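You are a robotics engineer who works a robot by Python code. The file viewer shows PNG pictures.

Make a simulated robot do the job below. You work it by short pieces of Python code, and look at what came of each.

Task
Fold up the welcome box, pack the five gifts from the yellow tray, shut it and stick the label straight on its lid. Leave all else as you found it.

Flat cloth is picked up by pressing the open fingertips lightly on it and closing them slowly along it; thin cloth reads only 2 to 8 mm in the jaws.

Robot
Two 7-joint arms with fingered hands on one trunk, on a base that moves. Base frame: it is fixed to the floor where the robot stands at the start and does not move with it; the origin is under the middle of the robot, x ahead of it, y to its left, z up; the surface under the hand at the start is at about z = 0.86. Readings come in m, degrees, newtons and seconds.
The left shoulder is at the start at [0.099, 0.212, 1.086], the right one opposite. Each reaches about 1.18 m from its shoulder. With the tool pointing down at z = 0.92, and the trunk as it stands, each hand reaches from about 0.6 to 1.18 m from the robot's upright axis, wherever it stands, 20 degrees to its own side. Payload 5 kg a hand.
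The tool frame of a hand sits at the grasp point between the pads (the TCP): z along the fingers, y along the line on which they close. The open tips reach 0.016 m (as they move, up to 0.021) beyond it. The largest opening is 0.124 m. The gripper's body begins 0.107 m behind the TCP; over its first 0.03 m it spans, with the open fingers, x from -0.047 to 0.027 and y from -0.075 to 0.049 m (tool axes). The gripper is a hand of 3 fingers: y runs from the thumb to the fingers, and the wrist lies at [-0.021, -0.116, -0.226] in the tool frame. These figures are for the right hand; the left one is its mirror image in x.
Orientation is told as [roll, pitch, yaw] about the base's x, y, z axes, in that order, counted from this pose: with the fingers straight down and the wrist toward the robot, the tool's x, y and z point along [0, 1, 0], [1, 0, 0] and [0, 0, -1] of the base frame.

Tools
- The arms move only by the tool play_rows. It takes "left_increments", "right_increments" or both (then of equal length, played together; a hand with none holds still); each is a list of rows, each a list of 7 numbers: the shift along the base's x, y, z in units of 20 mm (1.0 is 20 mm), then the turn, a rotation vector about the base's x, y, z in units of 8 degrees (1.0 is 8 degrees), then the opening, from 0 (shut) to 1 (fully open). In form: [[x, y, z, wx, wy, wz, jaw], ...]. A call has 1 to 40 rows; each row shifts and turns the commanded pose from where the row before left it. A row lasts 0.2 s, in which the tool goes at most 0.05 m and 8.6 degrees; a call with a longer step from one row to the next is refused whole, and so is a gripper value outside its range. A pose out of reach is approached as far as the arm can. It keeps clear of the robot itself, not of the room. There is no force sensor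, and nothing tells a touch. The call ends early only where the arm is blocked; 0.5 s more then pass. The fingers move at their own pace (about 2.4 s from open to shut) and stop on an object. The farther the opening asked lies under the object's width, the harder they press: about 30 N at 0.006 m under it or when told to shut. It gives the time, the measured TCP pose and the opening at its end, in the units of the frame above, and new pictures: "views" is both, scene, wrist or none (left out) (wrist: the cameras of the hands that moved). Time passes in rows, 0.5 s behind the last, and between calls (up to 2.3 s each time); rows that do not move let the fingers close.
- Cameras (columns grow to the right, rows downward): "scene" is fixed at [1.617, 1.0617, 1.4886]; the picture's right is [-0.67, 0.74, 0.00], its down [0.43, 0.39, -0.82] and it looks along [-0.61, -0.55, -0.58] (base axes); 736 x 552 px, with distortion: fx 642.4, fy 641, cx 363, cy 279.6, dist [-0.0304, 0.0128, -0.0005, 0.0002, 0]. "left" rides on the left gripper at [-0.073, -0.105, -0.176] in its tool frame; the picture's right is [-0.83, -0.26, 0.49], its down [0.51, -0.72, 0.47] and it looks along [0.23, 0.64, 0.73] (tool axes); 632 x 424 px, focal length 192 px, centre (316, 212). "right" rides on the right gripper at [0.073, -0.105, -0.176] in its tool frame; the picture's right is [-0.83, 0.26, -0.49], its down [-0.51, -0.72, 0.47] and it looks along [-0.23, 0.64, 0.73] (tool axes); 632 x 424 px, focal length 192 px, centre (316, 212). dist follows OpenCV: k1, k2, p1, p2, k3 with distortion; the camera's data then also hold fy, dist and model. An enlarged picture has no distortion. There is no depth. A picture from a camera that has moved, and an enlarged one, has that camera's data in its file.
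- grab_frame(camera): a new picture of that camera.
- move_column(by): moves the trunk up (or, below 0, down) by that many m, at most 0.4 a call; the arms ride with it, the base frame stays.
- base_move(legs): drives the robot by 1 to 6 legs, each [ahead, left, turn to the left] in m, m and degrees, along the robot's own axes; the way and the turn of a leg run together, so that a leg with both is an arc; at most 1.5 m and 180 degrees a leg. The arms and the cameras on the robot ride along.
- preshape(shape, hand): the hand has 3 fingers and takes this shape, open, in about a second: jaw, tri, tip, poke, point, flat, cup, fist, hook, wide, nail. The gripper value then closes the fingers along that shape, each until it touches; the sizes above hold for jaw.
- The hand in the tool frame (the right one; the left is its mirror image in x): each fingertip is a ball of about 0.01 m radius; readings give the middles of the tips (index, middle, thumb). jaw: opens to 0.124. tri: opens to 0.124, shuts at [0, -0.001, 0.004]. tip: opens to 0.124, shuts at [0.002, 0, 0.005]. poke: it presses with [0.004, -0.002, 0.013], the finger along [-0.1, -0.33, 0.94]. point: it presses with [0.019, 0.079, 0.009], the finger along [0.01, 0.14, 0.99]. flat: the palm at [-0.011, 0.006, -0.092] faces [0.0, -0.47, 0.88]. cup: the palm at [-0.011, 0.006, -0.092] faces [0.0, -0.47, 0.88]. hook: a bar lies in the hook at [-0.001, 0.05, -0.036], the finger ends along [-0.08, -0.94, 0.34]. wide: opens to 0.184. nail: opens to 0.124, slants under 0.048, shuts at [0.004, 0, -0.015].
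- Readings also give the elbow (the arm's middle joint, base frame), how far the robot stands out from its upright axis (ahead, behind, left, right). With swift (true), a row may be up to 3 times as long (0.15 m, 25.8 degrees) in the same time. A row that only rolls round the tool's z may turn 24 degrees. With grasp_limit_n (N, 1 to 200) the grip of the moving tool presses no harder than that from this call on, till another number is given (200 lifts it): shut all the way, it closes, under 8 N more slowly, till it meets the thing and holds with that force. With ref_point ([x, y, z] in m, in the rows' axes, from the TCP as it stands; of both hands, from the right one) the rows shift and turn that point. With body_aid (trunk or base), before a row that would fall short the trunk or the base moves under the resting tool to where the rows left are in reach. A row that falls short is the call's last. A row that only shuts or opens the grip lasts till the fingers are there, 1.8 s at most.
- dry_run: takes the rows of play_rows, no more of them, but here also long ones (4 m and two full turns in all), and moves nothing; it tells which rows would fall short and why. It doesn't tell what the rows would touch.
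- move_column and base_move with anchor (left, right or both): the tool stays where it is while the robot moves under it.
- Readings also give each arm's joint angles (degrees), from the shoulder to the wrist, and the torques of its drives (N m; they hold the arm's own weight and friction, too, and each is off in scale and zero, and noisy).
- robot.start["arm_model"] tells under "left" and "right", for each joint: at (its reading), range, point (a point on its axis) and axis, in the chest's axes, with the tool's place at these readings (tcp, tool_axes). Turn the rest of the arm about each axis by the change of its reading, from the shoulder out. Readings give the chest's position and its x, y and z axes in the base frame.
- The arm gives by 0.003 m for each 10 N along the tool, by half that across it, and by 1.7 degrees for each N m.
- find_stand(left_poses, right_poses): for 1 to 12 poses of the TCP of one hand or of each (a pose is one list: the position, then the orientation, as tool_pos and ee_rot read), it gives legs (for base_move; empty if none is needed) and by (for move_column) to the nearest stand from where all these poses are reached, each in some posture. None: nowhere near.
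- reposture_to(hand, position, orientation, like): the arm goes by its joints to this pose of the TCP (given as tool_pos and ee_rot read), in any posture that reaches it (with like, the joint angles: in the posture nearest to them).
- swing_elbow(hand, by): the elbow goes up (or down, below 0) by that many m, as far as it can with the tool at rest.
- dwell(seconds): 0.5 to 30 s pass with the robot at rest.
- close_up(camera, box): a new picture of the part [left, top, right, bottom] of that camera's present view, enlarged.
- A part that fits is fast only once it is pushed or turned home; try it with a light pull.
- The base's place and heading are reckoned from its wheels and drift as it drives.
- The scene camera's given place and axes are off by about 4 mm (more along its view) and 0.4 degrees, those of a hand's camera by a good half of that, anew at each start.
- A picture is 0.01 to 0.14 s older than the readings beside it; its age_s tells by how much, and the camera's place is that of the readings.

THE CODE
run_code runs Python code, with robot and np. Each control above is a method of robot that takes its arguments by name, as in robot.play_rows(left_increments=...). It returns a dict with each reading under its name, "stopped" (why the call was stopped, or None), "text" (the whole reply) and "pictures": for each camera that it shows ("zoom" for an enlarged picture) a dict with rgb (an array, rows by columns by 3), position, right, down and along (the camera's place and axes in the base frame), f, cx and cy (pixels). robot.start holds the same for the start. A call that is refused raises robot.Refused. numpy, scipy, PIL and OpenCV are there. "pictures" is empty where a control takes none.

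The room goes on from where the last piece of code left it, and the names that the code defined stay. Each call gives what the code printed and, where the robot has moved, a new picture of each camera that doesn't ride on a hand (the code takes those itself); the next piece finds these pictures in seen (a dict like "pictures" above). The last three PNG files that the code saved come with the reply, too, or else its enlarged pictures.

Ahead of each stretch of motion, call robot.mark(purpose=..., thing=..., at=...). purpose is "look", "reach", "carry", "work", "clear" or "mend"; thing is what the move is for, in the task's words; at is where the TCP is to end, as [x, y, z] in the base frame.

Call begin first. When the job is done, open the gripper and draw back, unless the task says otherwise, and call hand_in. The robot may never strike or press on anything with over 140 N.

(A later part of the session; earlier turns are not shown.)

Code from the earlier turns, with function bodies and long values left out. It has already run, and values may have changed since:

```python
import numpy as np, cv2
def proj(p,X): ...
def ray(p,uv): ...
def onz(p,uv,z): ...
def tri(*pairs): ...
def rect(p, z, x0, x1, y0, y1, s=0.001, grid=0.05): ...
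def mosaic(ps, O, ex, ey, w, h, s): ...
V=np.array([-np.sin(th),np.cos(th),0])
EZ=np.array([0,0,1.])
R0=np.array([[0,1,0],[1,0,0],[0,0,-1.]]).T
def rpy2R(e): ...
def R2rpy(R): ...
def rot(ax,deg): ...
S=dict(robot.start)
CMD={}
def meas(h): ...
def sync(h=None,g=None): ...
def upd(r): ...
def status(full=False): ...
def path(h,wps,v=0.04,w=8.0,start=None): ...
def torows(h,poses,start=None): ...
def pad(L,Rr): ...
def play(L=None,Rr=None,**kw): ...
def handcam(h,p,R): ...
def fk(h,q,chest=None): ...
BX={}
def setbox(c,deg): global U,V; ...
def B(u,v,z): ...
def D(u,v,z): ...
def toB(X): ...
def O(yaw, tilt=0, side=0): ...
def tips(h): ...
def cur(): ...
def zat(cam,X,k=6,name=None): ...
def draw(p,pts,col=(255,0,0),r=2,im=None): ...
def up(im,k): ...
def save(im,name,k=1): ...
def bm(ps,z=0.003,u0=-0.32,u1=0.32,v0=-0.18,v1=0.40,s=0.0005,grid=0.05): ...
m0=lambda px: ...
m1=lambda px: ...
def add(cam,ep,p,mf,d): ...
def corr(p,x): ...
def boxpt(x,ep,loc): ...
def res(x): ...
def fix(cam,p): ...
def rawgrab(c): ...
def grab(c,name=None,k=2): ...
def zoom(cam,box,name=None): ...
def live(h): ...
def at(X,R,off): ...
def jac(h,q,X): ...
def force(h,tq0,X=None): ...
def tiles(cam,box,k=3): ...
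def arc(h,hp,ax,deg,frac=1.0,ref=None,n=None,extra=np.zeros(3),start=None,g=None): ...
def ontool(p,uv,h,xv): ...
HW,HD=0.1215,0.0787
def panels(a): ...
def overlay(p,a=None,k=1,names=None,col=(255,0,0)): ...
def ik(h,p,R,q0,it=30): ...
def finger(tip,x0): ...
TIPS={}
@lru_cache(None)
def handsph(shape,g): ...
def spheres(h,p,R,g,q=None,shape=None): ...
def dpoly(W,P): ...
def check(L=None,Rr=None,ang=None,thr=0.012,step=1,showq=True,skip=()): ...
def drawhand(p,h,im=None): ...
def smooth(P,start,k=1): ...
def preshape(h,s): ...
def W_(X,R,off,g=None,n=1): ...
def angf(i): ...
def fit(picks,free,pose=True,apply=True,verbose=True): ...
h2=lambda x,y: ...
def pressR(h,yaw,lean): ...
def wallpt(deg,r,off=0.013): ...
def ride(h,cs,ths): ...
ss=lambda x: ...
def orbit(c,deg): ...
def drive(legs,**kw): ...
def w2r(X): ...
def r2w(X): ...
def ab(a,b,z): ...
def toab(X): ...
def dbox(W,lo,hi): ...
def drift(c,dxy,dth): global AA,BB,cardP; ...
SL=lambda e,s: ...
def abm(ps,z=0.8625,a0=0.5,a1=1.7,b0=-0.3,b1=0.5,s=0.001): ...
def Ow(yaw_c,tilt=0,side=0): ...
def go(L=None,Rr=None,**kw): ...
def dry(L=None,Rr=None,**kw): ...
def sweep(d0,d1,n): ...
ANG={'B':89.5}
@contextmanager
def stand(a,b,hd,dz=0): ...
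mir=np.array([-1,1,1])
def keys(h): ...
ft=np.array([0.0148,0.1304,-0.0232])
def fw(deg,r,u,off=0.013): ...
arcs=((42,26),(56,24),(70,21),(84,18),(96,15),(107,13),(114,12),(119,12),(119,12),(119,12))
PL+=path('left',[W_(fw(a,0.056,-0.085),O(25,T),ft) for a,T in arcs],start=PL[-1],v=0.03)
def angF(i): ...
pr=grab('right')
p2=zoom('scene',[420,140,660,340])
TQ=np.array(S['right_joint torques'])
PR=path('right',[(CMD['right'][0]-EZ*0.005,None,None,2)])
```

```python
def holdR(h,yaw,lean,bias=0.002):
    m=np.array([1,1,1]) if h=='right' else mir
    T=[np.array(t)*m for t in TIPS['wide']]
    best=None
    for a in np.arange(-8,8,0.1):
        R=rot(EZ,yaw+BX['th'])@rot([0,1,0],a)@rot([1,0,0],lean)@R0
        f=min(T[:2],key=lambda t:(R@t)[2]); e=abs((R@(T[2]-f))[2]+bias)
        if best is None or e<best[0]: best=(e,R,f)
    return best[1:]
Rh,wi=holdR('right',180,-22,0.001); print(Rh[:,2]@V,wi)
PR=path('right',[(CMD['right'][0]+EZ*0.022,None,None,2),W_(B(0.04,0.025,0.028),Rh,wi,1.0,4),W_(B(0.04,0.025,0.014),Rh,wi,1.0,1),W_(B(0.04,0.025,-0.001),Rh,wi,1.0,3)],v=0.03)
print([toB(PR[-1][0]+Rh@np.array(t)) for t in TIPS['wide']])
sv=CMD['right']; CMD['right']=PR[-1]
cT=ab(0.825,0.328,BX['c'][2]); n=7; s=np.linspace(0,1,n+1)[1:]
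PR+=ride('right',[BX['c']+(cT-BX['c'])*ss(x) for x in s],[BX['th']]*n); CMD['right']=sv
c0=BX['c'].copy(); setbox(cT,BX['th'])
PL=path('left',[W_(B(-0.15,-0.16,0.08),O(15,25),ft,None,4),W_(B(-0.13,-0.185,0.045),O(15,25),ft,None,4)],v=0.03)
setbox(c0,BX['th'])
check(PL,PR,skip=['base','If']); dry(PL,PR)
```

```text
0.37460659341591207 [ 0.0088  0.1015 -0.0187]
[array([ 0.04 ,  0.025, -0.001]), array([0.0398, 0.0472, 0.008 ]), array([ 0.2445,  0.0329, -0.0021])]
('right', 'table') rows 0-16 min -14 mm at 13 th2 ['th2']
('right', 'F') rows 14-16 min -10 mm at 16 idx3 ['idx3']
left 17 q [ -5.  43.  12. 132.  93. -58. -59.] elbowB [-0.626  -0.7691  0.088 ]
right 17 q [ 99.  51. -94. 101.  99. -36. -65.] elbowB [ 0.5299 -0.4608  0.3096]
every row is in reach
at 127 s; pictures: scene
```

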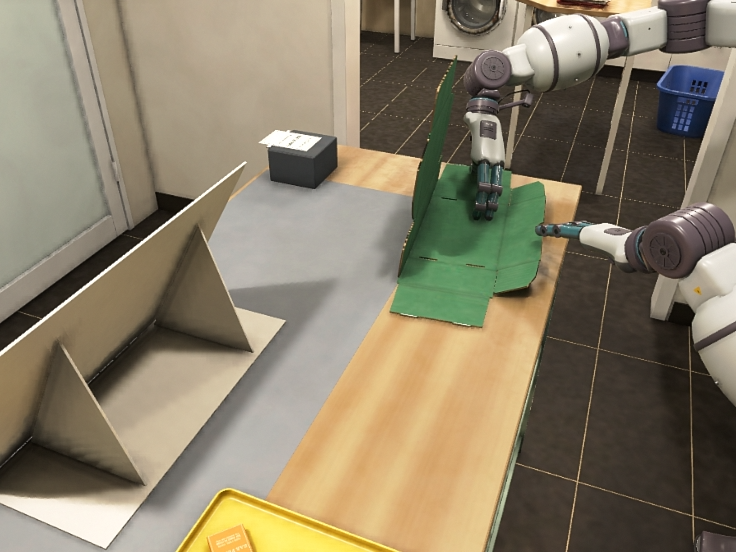

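```python
PR=PR[:10]
PL=path('left',[W_(B(-0.10,-0.18,0.06),O(20,25),ft,None,4),W_(B(-0.08,-0.175,0.016),O(25,22),ft,None,3)],v=0.03)
check(PL,PR,skip=['base','If'])
robot.mark(purpose='mend',thing='the box floor (hold it) and the front wall',at=list(PR[-1][0]))
go(PL,PR[:6]); TQ=np.array(S['right_joint torques']); status()
go(None,PR[6:]); status(True); print(toB(tips('right')),force('right',TQ),toB(tips('left')))
p2=zoom('scene',[380,130,660,340]); save(overlay(p2,k=2),'b.png')
```

```text
('right', 'table') rows 0-9 min -14 mm at 9 th2 ['th2']
('left', 'table') rows 6-9 min 4 mm at 6 mid3 ['mid3']
left 10 q [ 13.  39.  -4. 126.  72. -55. -39.] elbowB [-0.5774 -0.6735  0.0282]
right 10 q [100.  41. -91.  82. 110. -42. -79.] elbowB [ 0.4756 -0.3995  0.2976]
every row is in reach
t 128.5 stopped None
left [0.7718 0.8224 0.8082] [  -0.3  -21.8 -126.1] w 0.119 err mm [-2.2  1.5  2.4] deg [ 0.3  0.1 -0. ]
   q [13.1, 40.2, -4.6, 126.8, 71.7, -53.7, -37.4] elb [0.9229, 1.3999, 0.8944]
right [0.6308 0.4254 0.8745] [-22.2  -1.2  28.6] w 0.1836 err mm [ 1.2 -1.1  2.8] deg [-0.3  0.1 -0.2]
   q [101.7, 41.5, -90.2, 83.5, 109.6, -43.9, -76.6] elb [0.1184, 0.6459, 1.1719]
every row is in reach
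t 129.8 stopped None
left [0.7719 0.8237 0.8061] [  -0.2  -21.8 -126.2] w 0.119 err mm [-2.1  2.8  0.3] deg [ 0.3  0.  -0.1]
   q [13.1, 40.1, -4.6, 126.7, 71.7, -53.7, -37.5] elb [0.9229, 1.3999, 0.8944]
   tips [[-0.0159, 0.1182, -0.0295], [0.0148, 0.1304, -0.0232], [-0.0507, 0.0683, -0.0581]] tq [14.92, 20.1, 14.34, 16.85, 1.56, 1.21, 0.01]
right [0.6311 0.4269 0.8525] [-22.3  -0.9  28.6] w 0.1839 err mm [1.5 0.4 9.8] deg [-0.5  0.3 -0.2]
   q [100.8, 40.8, -91.3, 82.4, 109.8, -42.3, -77.9] elb [0.124, 0.6494, 1.167]
   tips [[0.0069, 0.1019, -0.0197], [-0.0162, 0.1006, -0.0186], [-0.0024, -0.1038, -0.0213]] tq [19.39, 4.02, 12.16, 0.04, 0.14, -0.53, -0.06]
[[0.0379 0.027  0.0095]
 [0.0394 0.0488 0.0172]
 [0.2437 0.0343 0.0113]] [ 3.6 -3.  14.8] [[-0.0788 -0.2119  0.0172]
 [-0.0793 -0.1783  0.0158]
 [-0.1158 -0.2675  0.0254]]
at 130 s; pictures: scene, b.png
```

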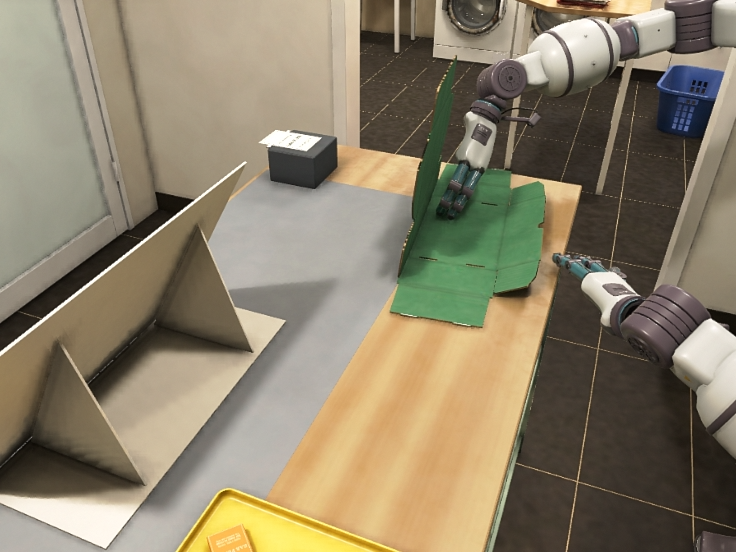

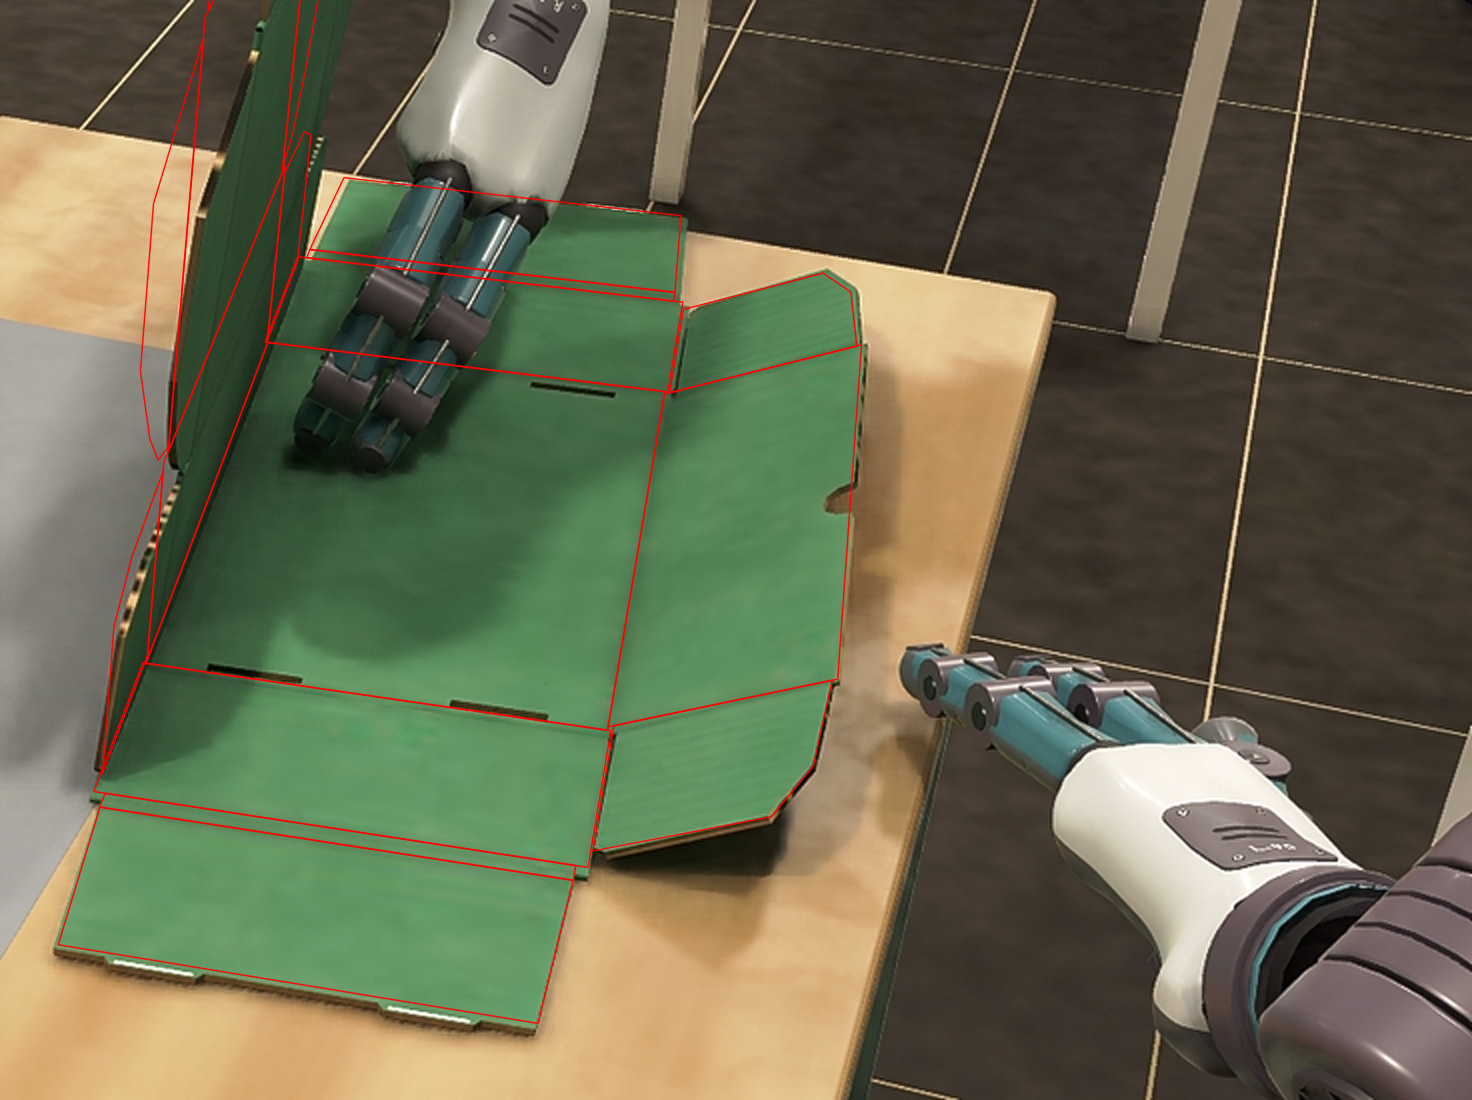

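```python
ANG['B']=95
PL=path('left',[W_(B(-0.06,-0.14,0.016),O(28,22),ft,None,3)],v=0.03)
PL+=path('left',[W_(fw(a,0.056,-0.06),O(28,T),ft,None,2) for a,T in((42,22),(56,21),(70,20))],start=PL[-1],v=0.03)
robot.mark(purpose='work',thing='the front wall of the box',at=list(PL[-1][0]))
go(PL); status(True); print(toB(tips('left')))
p2=zoom('scene',[380,130,660,340]); save(overlay(p2,dict(ANG,F=70),k=2),'b.png')
```

```text
every row is in reach
t 132.1 stopped None
left [0.7833 0.7625 0.8431] [   0.3  -19.3 -123.6] w 0.119 err mm [-0.5  3.5 -1.9] deg [ 0.4 -0.6 -0.3]
   q [24.6, 38.1, -8.7, 124.5, 65.4, -60.2, -27.9] elb [0.936, 1.3271, 0.8821]
   tips [[-0.0159, 0.1182, -0.0295], [0.0132, 0.1284, -0.0204], [-0.0507, 0.0683, -0.0581]] tq [24.23, 18.46, 16.37, 17.4, 1.57, 2.84, 0.17]
right [0.6332 0.4264 0.8549] [-22.4  -1.1  28.3] w 0.1839 err mm [ 3.6 -0.1 12.2] deg [-0.5  0.1 -0.5]
   q [100.8, 40.6, -91.4, 82.3, 109.6, -42.1, -77.5] elb [0.1271, 0.648, 1.1635]
   tips [[0.008, 0.1009, -0.0198], [-0.0162, 0.1006, -0.0186], [-0.0001, -0.1044, -0.0204]] tq [16.89, 5.57, 9.39, 1.04, 0.23, -1.68, -0.1]
[[-0.0578 -0.1473  0.0497]
 [-0.0601 -0.1156  0.0447]
 [-0.0917 -0.2044  0.0601]]
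at 132 s; pictures: scene, b.png
```

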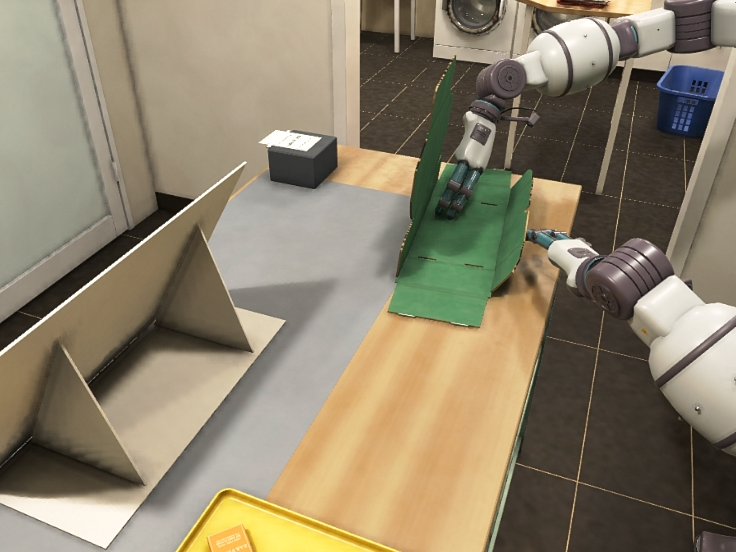

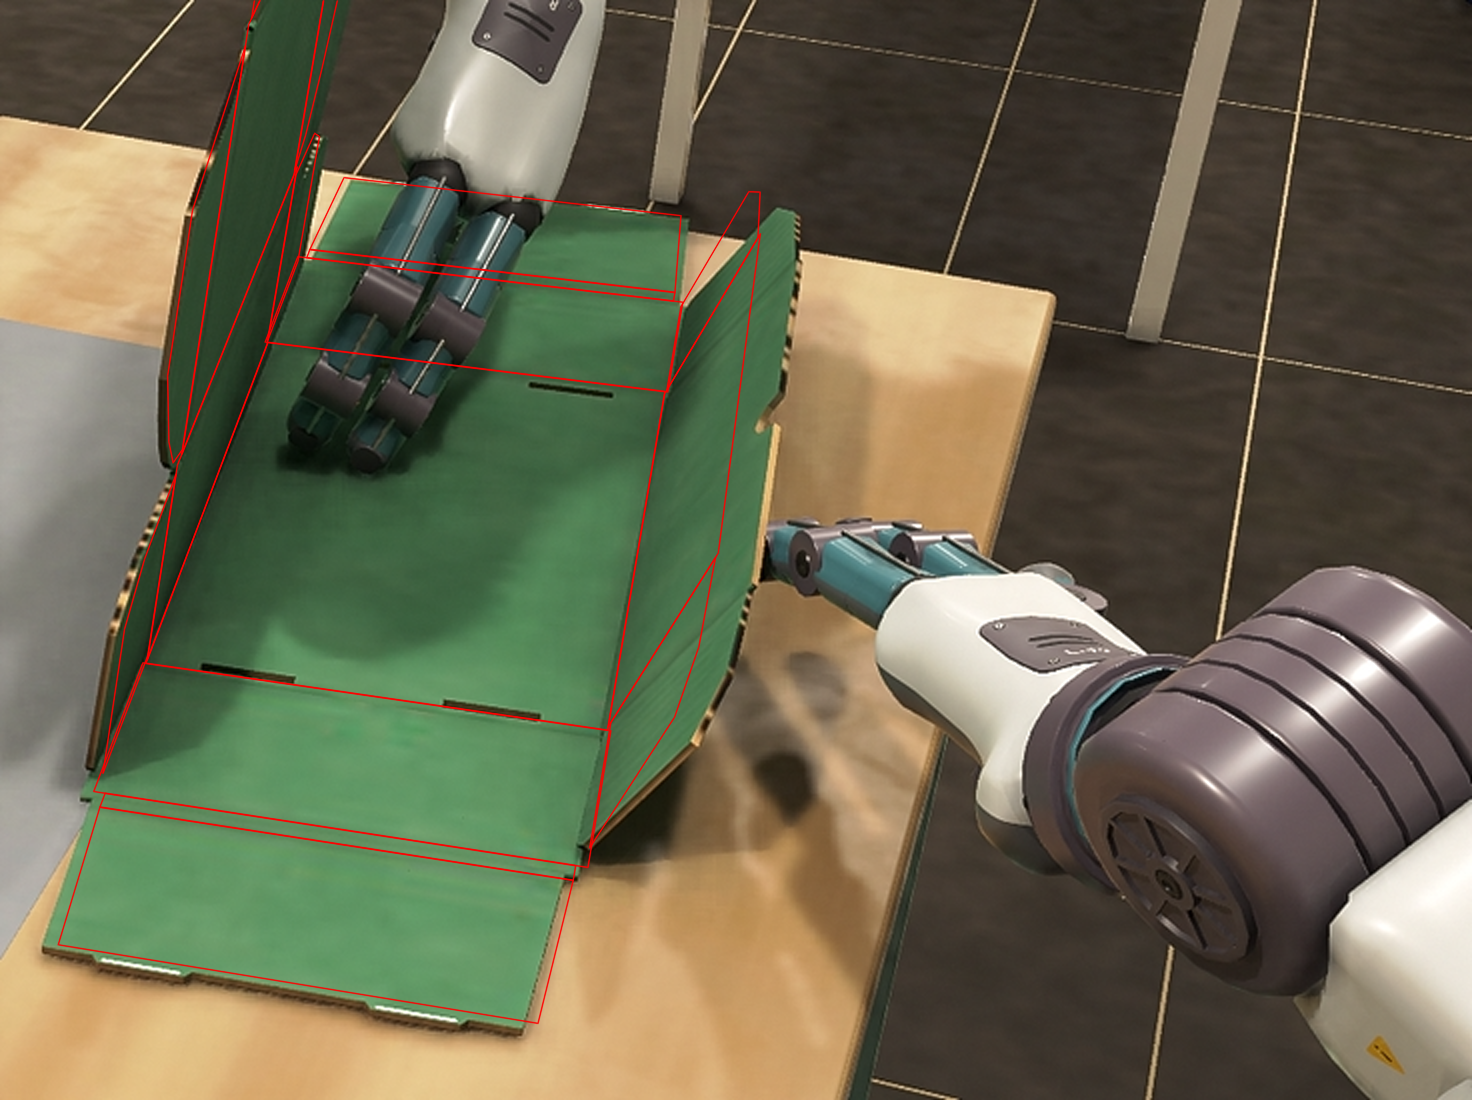

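```python
setbox(B(0,0.002,0),BX['th']-0.4)
PL=path('left',[W_(fw(a,0.058,-0.05),O(32,T),ft,None,2) for a,T in((85,18),(98,16),(110,14),(120,12),(126,11))]+[(None,None,None,2)],v=0.03)
go(PL); status(True); print(toB(tips('left')))
p2=zoom('scene',[380,130,660,340]); save(overlay(p2,dict(ANG,F=120),k=2),'b.png'); pr=grab('right'); save(overlay(pr,dict(ANG,F=120),k=2),'a.png')
```

```text
every row is in reach
t 135.0 stopped None
left [0.7992 0.716  0.8719] [   0.2  -11.8 -120.4] w 0.119 err mm [-1.6  1.1  1.8] deg [-0.8  0.2 -0.8]
   q [37.2, 36.9, -14.3, 121.4, 58.8, -70.6, -17.6] elb [0.954, 1.2403, 0.8904]
   tips [[-0.0159, 0.1182, -0.0295], [0.0152, 0.1321, -0.0251], [-0.0507, 0.0683, -0.0581]] tq [25.59, 18.01, 15.96, 13.45, 0.23, 1.24, 0.11]
right [0.6328 0.4265 0.8554] [-22.4  -1.1  28.3] w 0.1838 err mm [ 3.2  0.  12.7] deg [-0.5  0.1 -0.5]
   q [100.8, 40.7, -91.4, 82.3, 109.7, -42.1, -77.5] elb [0.1271, 0.648, 1.1635]
   tips [[0.0087, 0.1021, -0.0191], [-0.0162, 0.1006, -0.0186], [0.0, -0.103, -0.02]] tq [17.42, 5.36, 8.59, 0.41, 0.13, -1.72, 0.01]
[[-0.044  -0.0917  0.0647]
 [-0.0477 -0.0576  0.0633]
 [-0.0726 -0.1499  0.0824]]
at 135 s; pictures: scene, b.png, a.png
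```

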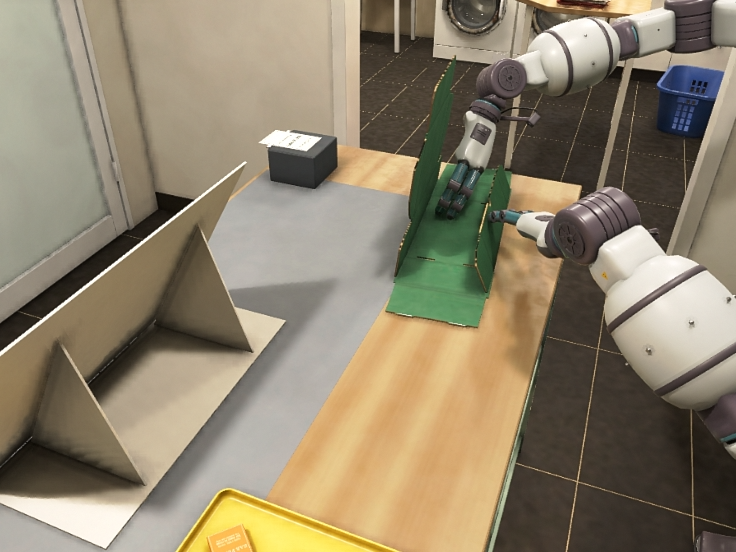

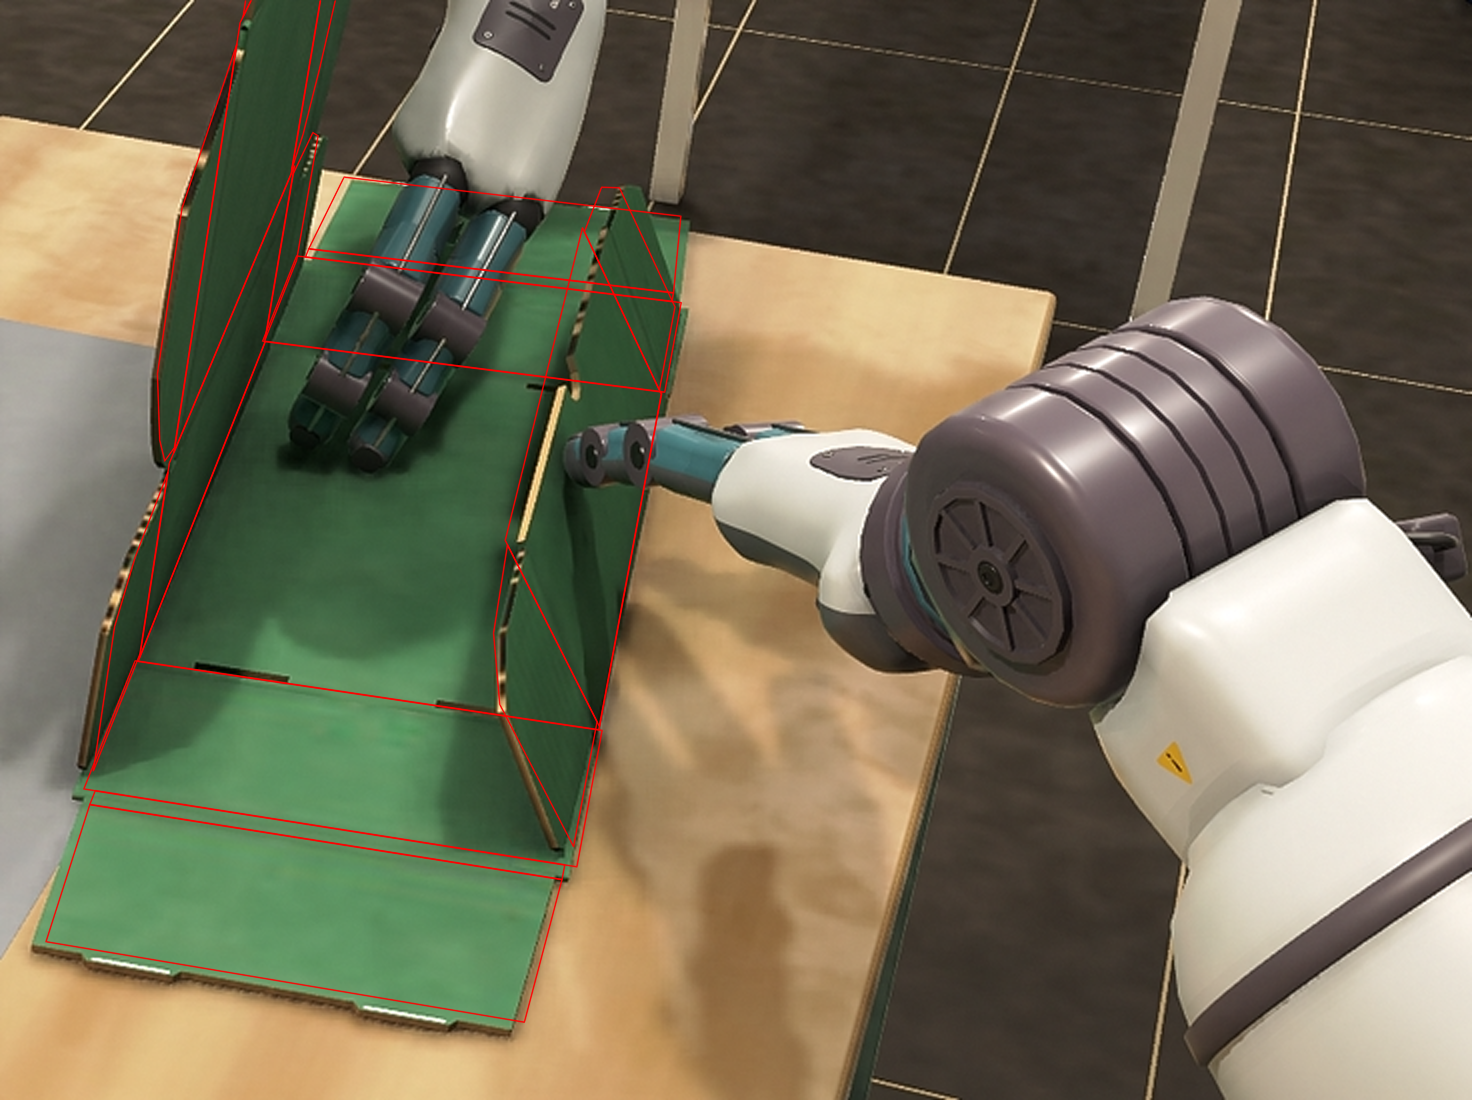

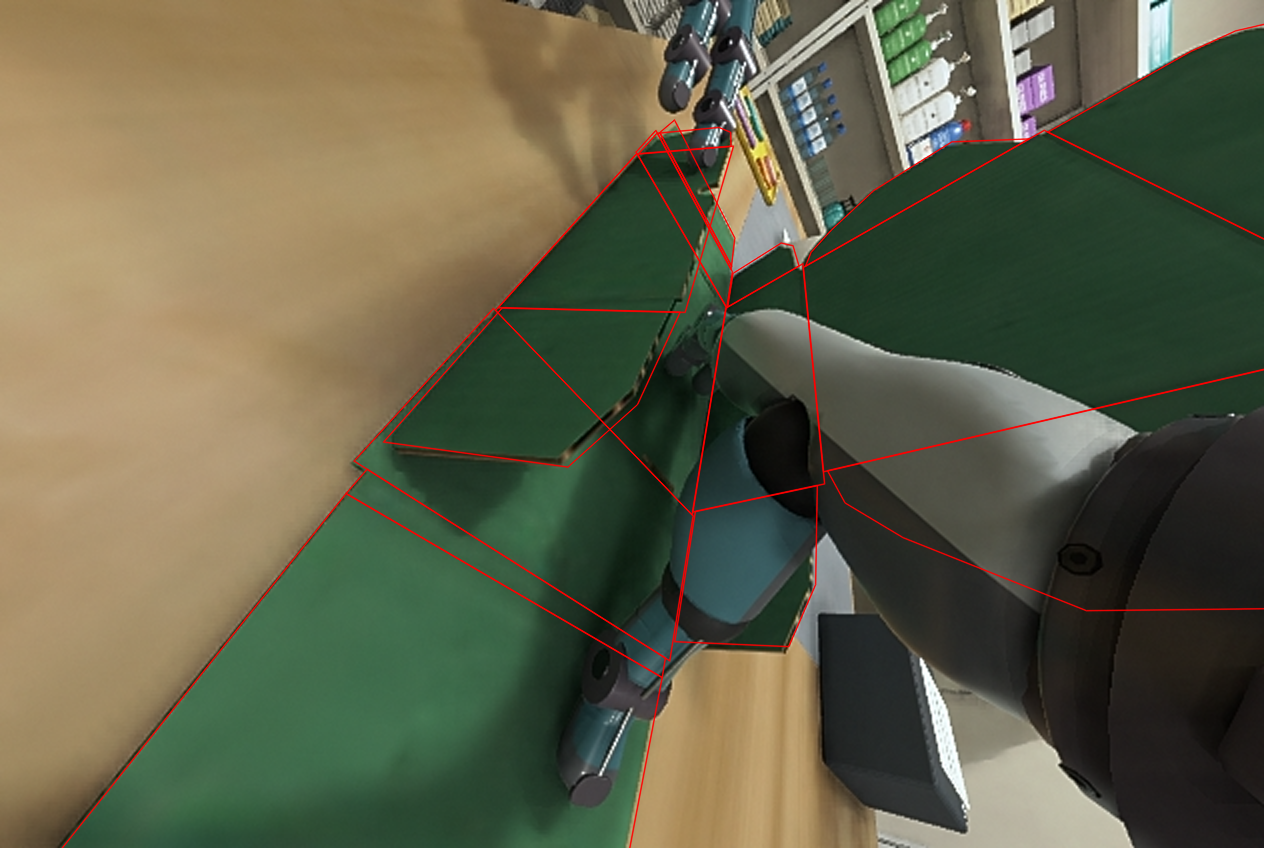

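```python
ANG['F']=115
fit([(p2,'In',1,h2(512,1028)),(p2,'In',2,h2(33,945)),(p2,SL(-1,1),0,h2(241,673)),(p2,'If',1,h2(688,220)),(p2,'F',3,h2(518,542)),(pr,'F',2,h2(682,299)),(pr,'eFf',2,h2(566,460)),(pr,'If',0,h2(348,493))],['F'])
PL=path('left',[W_(fw(a,0.058,-0.05),O(32,T),ft,None,2) for a,T in((105,14),(85,16),(68,17))],v=0.03)
go(PL); print(toB(tips('left')))
p2=zoom('scene',[380,130,660,340]); save(overlay(p2,dict(ANG,F=90),k=2),'b.png'); pr=grab('right'); save(overlay(pr,dict(ANG,F=90),k=2),'a.png')
```

```text
dxy,dth [ 1.4  0.1 -0.4] {'F': 116.8} res mm [ 0.7 -1.2  1.1 -1.2  0.3 -1.4 -2.  -1.  -1.9 -1.4  0.8 -0.4 -0.5 -2.2 -0.2 -2. ]
every row is in reach
[[-0.0456 -0.1497  0.0552]
 [-0.0496 -0.116   0.0542]
 [-0.0747 -0.209   0.0679]]
at 137 s; pictures: scene, b.png, a.png
```

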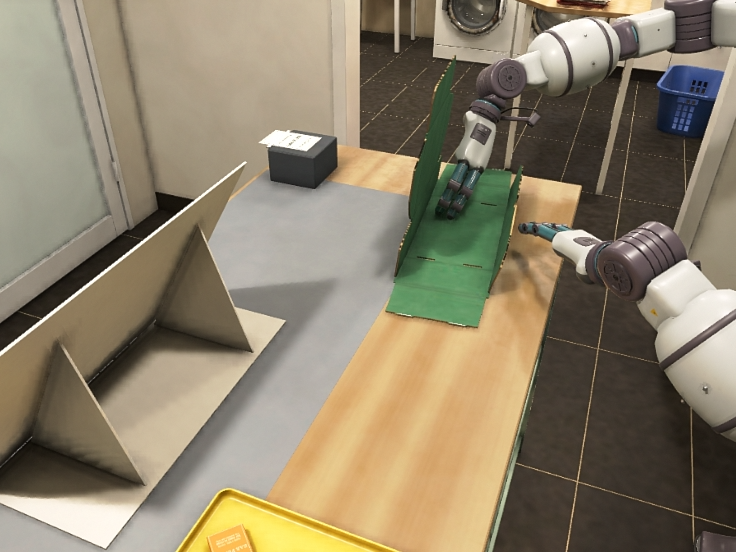

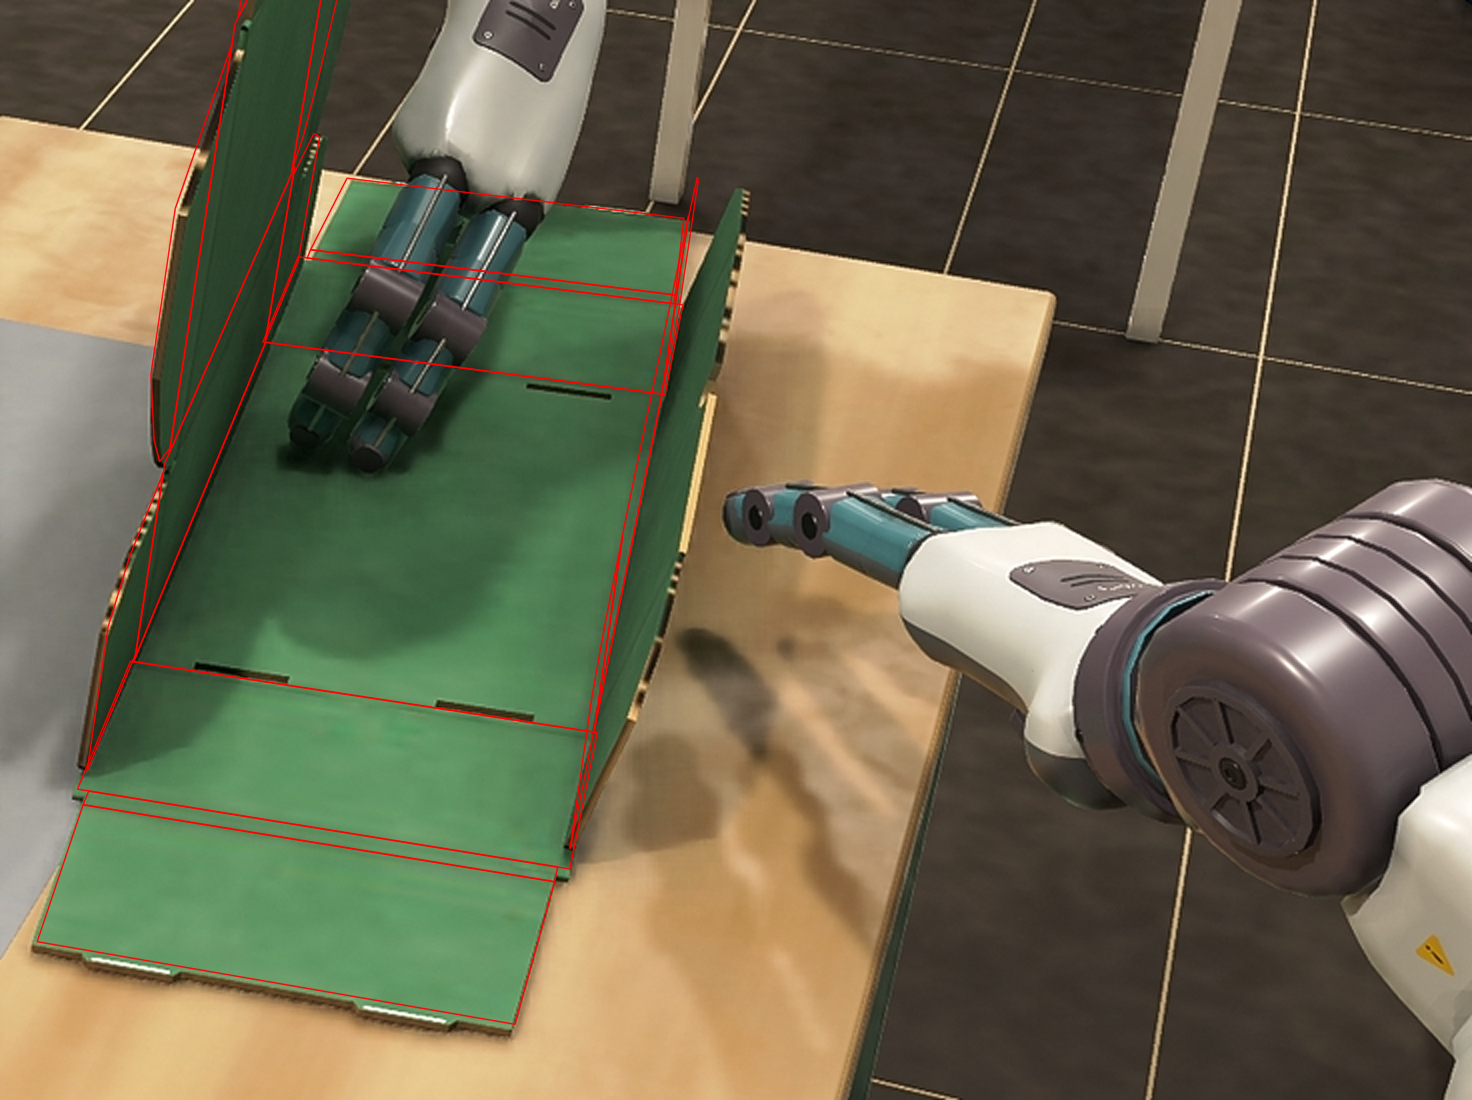

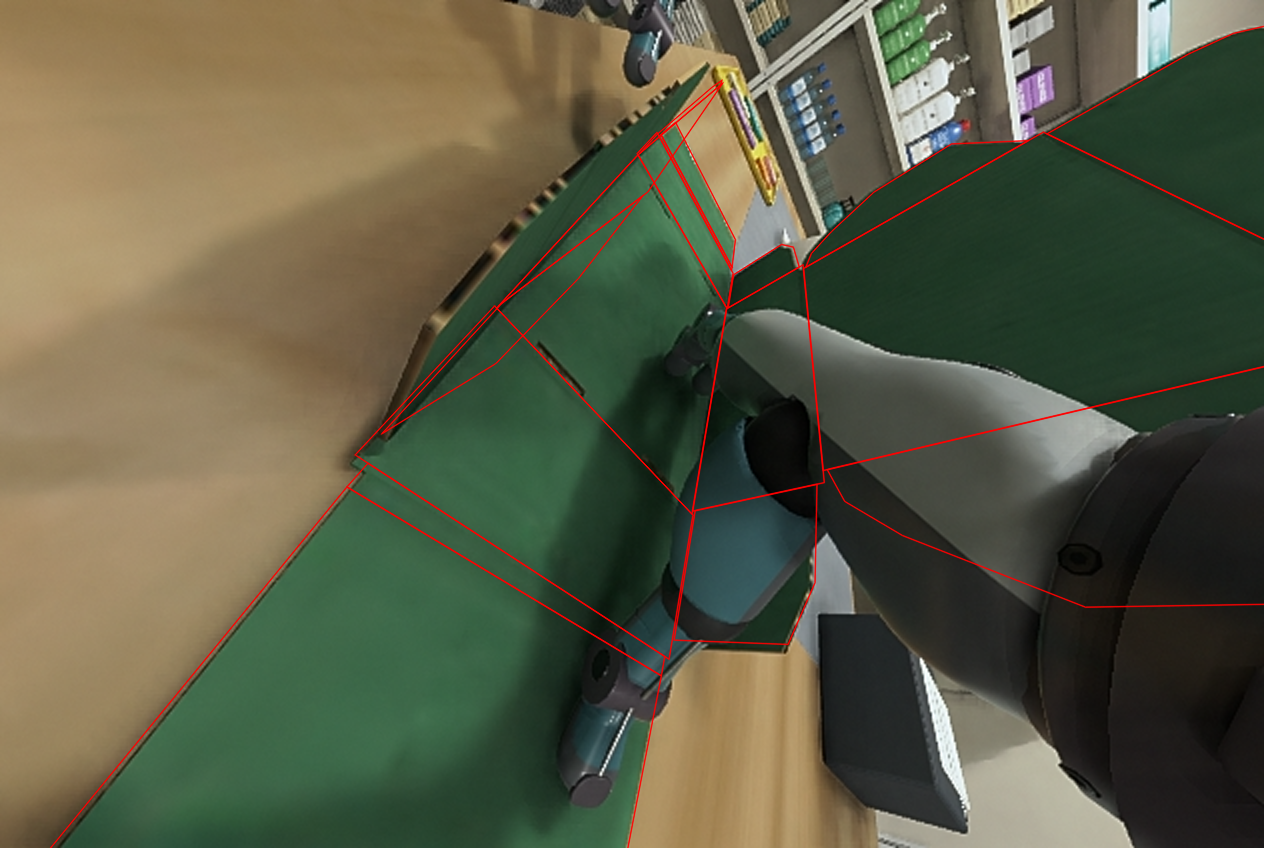

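```python
ANG['F']=76; fit([(p2,'F',3,h2(680,552)),(p2,'eFn',2,h2(632,718)),(pr,'eFf',2,h2(428,328))],['F'],pose=False)
PL=path('left',[W_(fw(a,0.056,-0.05),O(32,T),ft,None,n) for a,T,n in((85,16,1),(100,14,1),(113,12,1),(125,10,1),(134,9,1),(142,8,2))]+[(None,None,None,2)],v=0.03)
check(PL,None,dict(ANG,F=137),skip=['base','If'])
go(PL); print(toB(tips('left')))
p2=zoom('scene',[380,130,660,340]); save(overlay(p2,dict(ANG,F=135),k=2),'b.png'); pr=grab('right'); save(overlay(pr,dict(ANG,F=135),k=2),'a.png')
```

```text
dxy,dth [0. 0. 0.] {'F': 76.4} res mm [-0.4 -2.3  1.2 -2.3  0.9 -3.1]
('right', 'table') rows 0-8 min -14 mm at 0 th2 ['th2']
('right', 'F') rows 0-8 min 5 mm at 0 idx1 ['idx1']
('right', 'eFf') rows 0-8 min 10 mm at 0 palm ['palm']
('left', 'F') rows 4-8 min -2 mm at 6 mid3 ['mid3']
left 9 q [ 40.  35. -15. 119.  57. -75. -18.] elbowB [-0.5151 -0.5105  0.0284]
every row is in reach
[[-0.0438 -0.0799  0.0544]
 [-0.046  -0.0465  0.0518]
 [-0.0716 -0.1374  0.0752]]
at 139 s; pictures: scene, b.png, a.png
```

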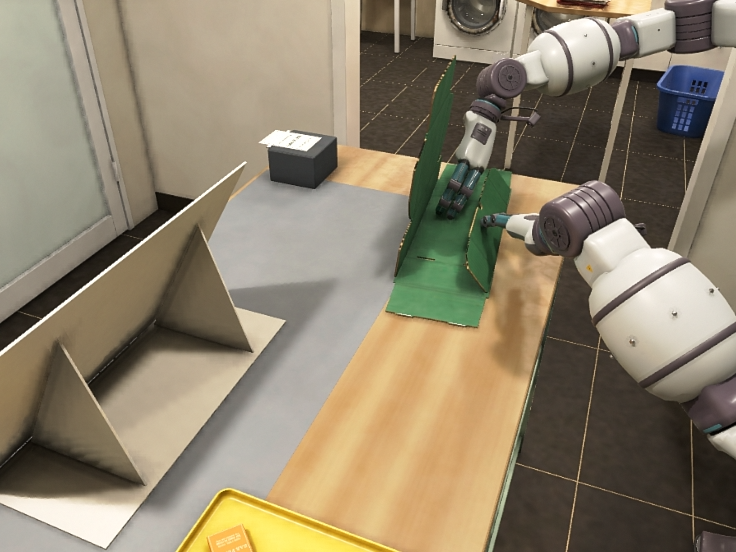

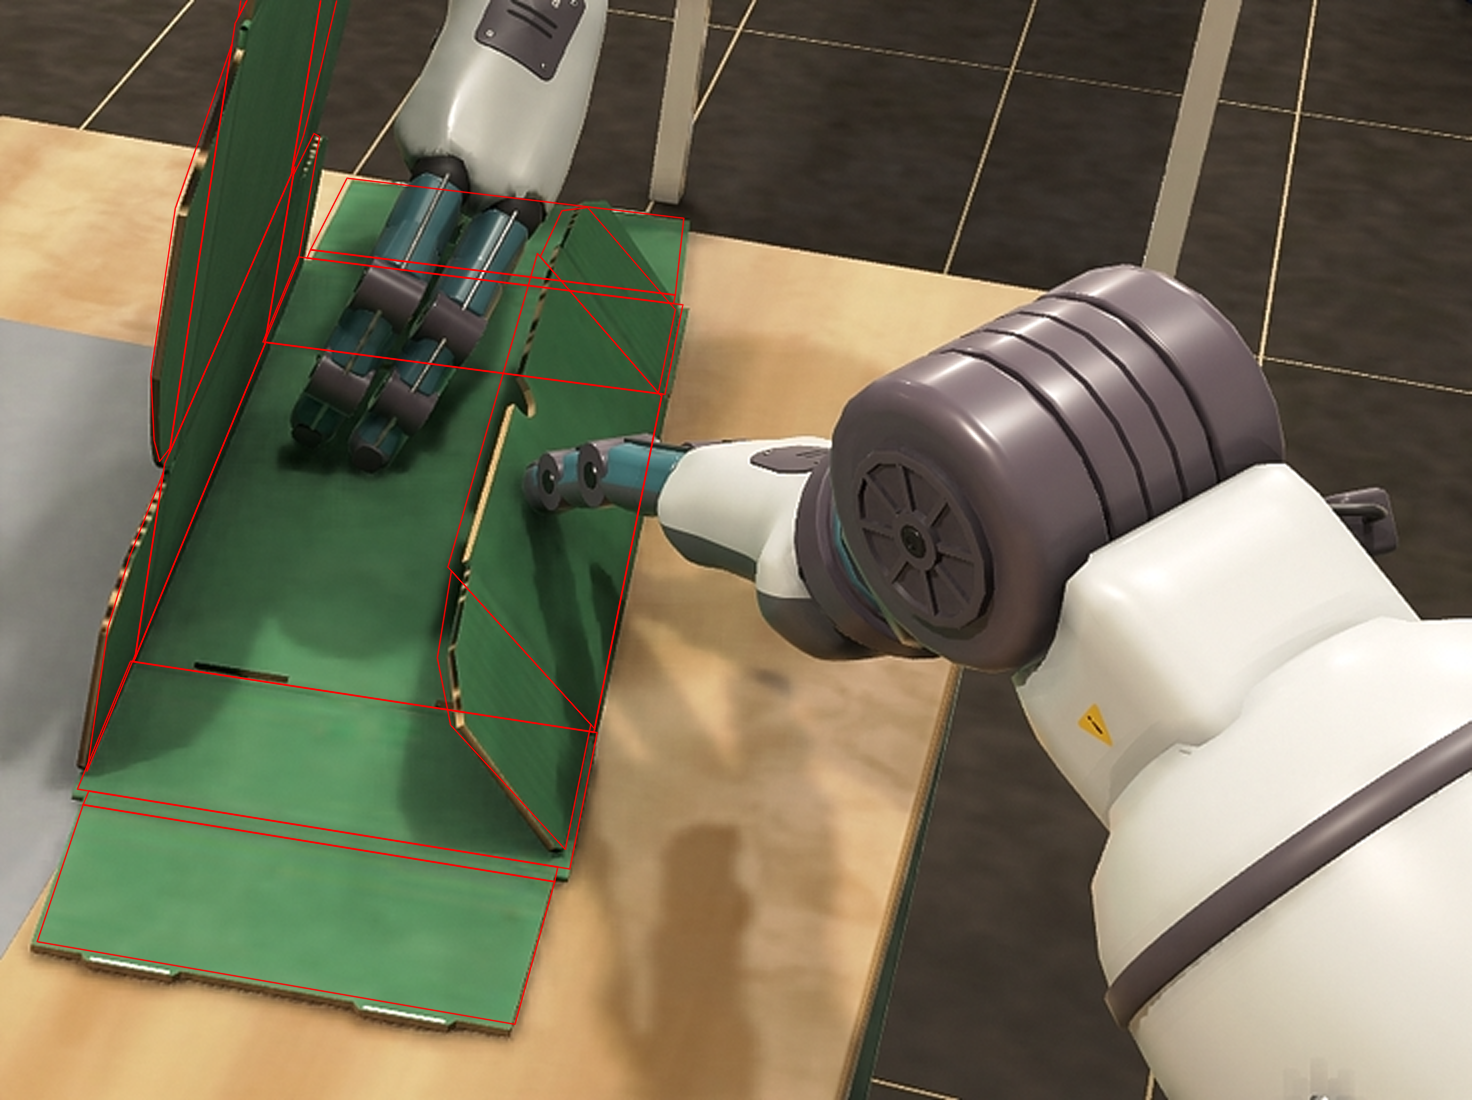

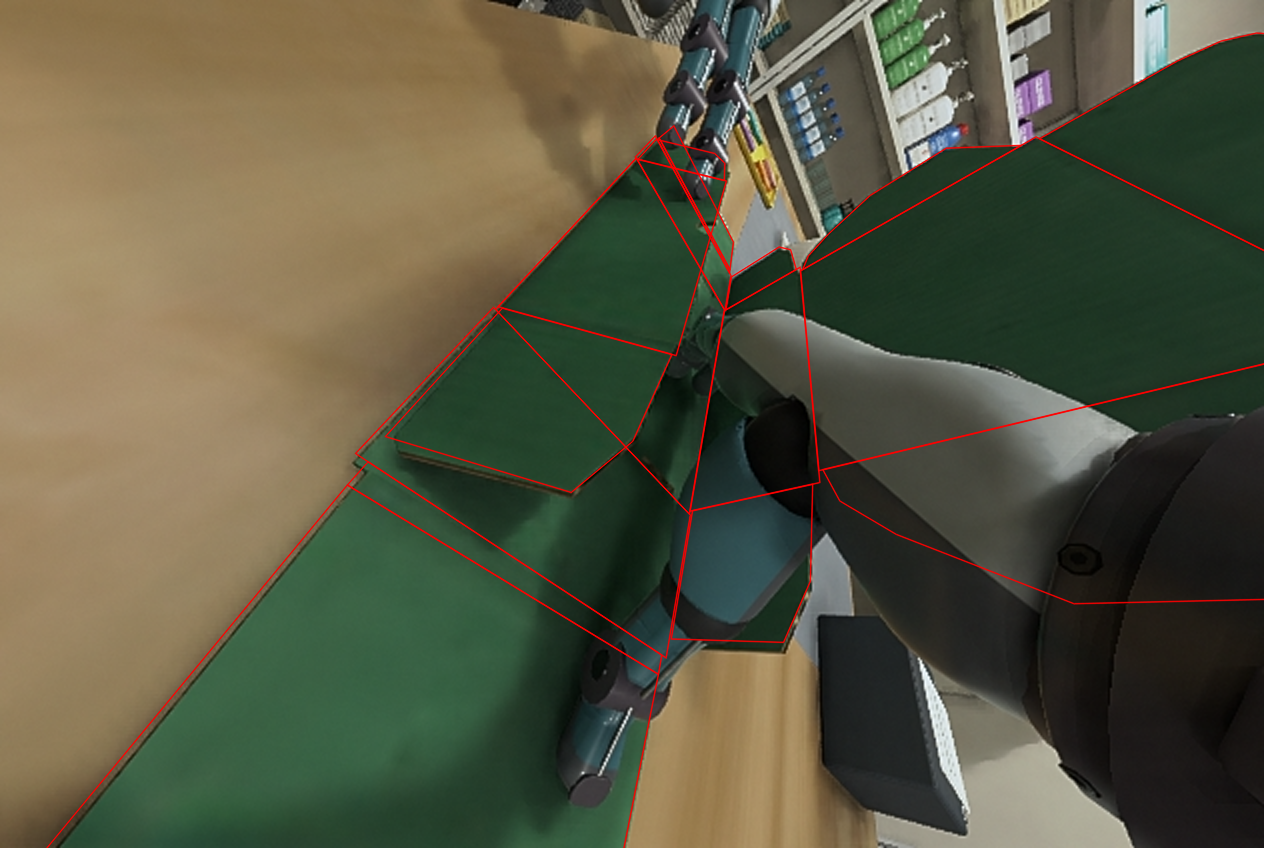

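```python
PL=path('left',[W_(fw(a,0.058,-0.05),O(32,T),ft,None,n) for a,T,n in((120,10,1),(100,12,2),(75,13,2))],v=0.03)
PL+=path('left',[W_(B(-0.15,-0.13,0.13),O(20,10),ft,None,4)],start=PL[-1],v=0.035)
check(PL,None,dict(ANG,F=90),skip=['base','If'])
robot.mark(purpose='reach',thing='the left front ear of the box',at=list(PL[-1][0]))
go(PL); preshape('left','point'); status(True)
p2=zoom('scene',[380,130,700,370]); save(overlay(p2,dict(ANG,F=90),k=2),'b.png'); pr=grab('right'); save(overlay(pr,dict(ANG,F=90),k=2),'a.png')
zat('right',meas('left')[0]+EZ*0.04,3,'c.png')
```

```text
('left', 'F') rows 0-3 min -11 mm at 1 mid2 ['mid2', 'mid3']
('right', 'table') rows 0-9 min -14 mm at 0 th2 ['th2']
left 10 q [ 32.  51.  -0. 124.  84. -76. -31.] elbowB [-0.6259 -0.5634  0.1071]
every row is in reach
left point [[-0.0194, 0.0834, -0.0025], [0.0138, -0.0094, -0.0625], [-0.0237, 0.0387, -0.0323]] 0.0
t 142.7 stopped None
left [0.8774 0.8154 0.9455] [  -0.2  -10.2 -131.9] w 0.0 err mm [-2.5 -0.1  0.8] deg [-0.   0.3  0.1]
   q [31.7, 50.9, 0.1, 124.2, 84.3, -76.0, -30.6] elb [1.025, 1.3209, 0.9691]
   tips [[-0.0194, 0.0834, -0.0025], [0.0138, -0.0094, -0.0625], [-0.0237, 0.0387, -0.0323]] tq [23.13, 25.97, 17.11, 11.92, 1.25, 1.09, -0.03]
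right [0.6324 0.4256 0.8553] [-22.3  -1.2  28.6] w 0.1839 err mm [ 2.8 -0.9 12.6] deg [-0.4  0.  -0.2]
   q [100.8, 40.7, -91.2, 82.3, 109.9, -42.2, -77.7] elb [0.1247, 0.6484, 1.1652]
   tips [[0.0086, 0.1019, -0.0186], [-0.0162, 0.1006, -0.0186], [0.0, -0.103, -0.02]] tq [17.17, 5.13, 9.21, -0.01, 0.33, -1.48, -0.07]
at 143 s; pictures: scene, b.png, a.png, c.png
```

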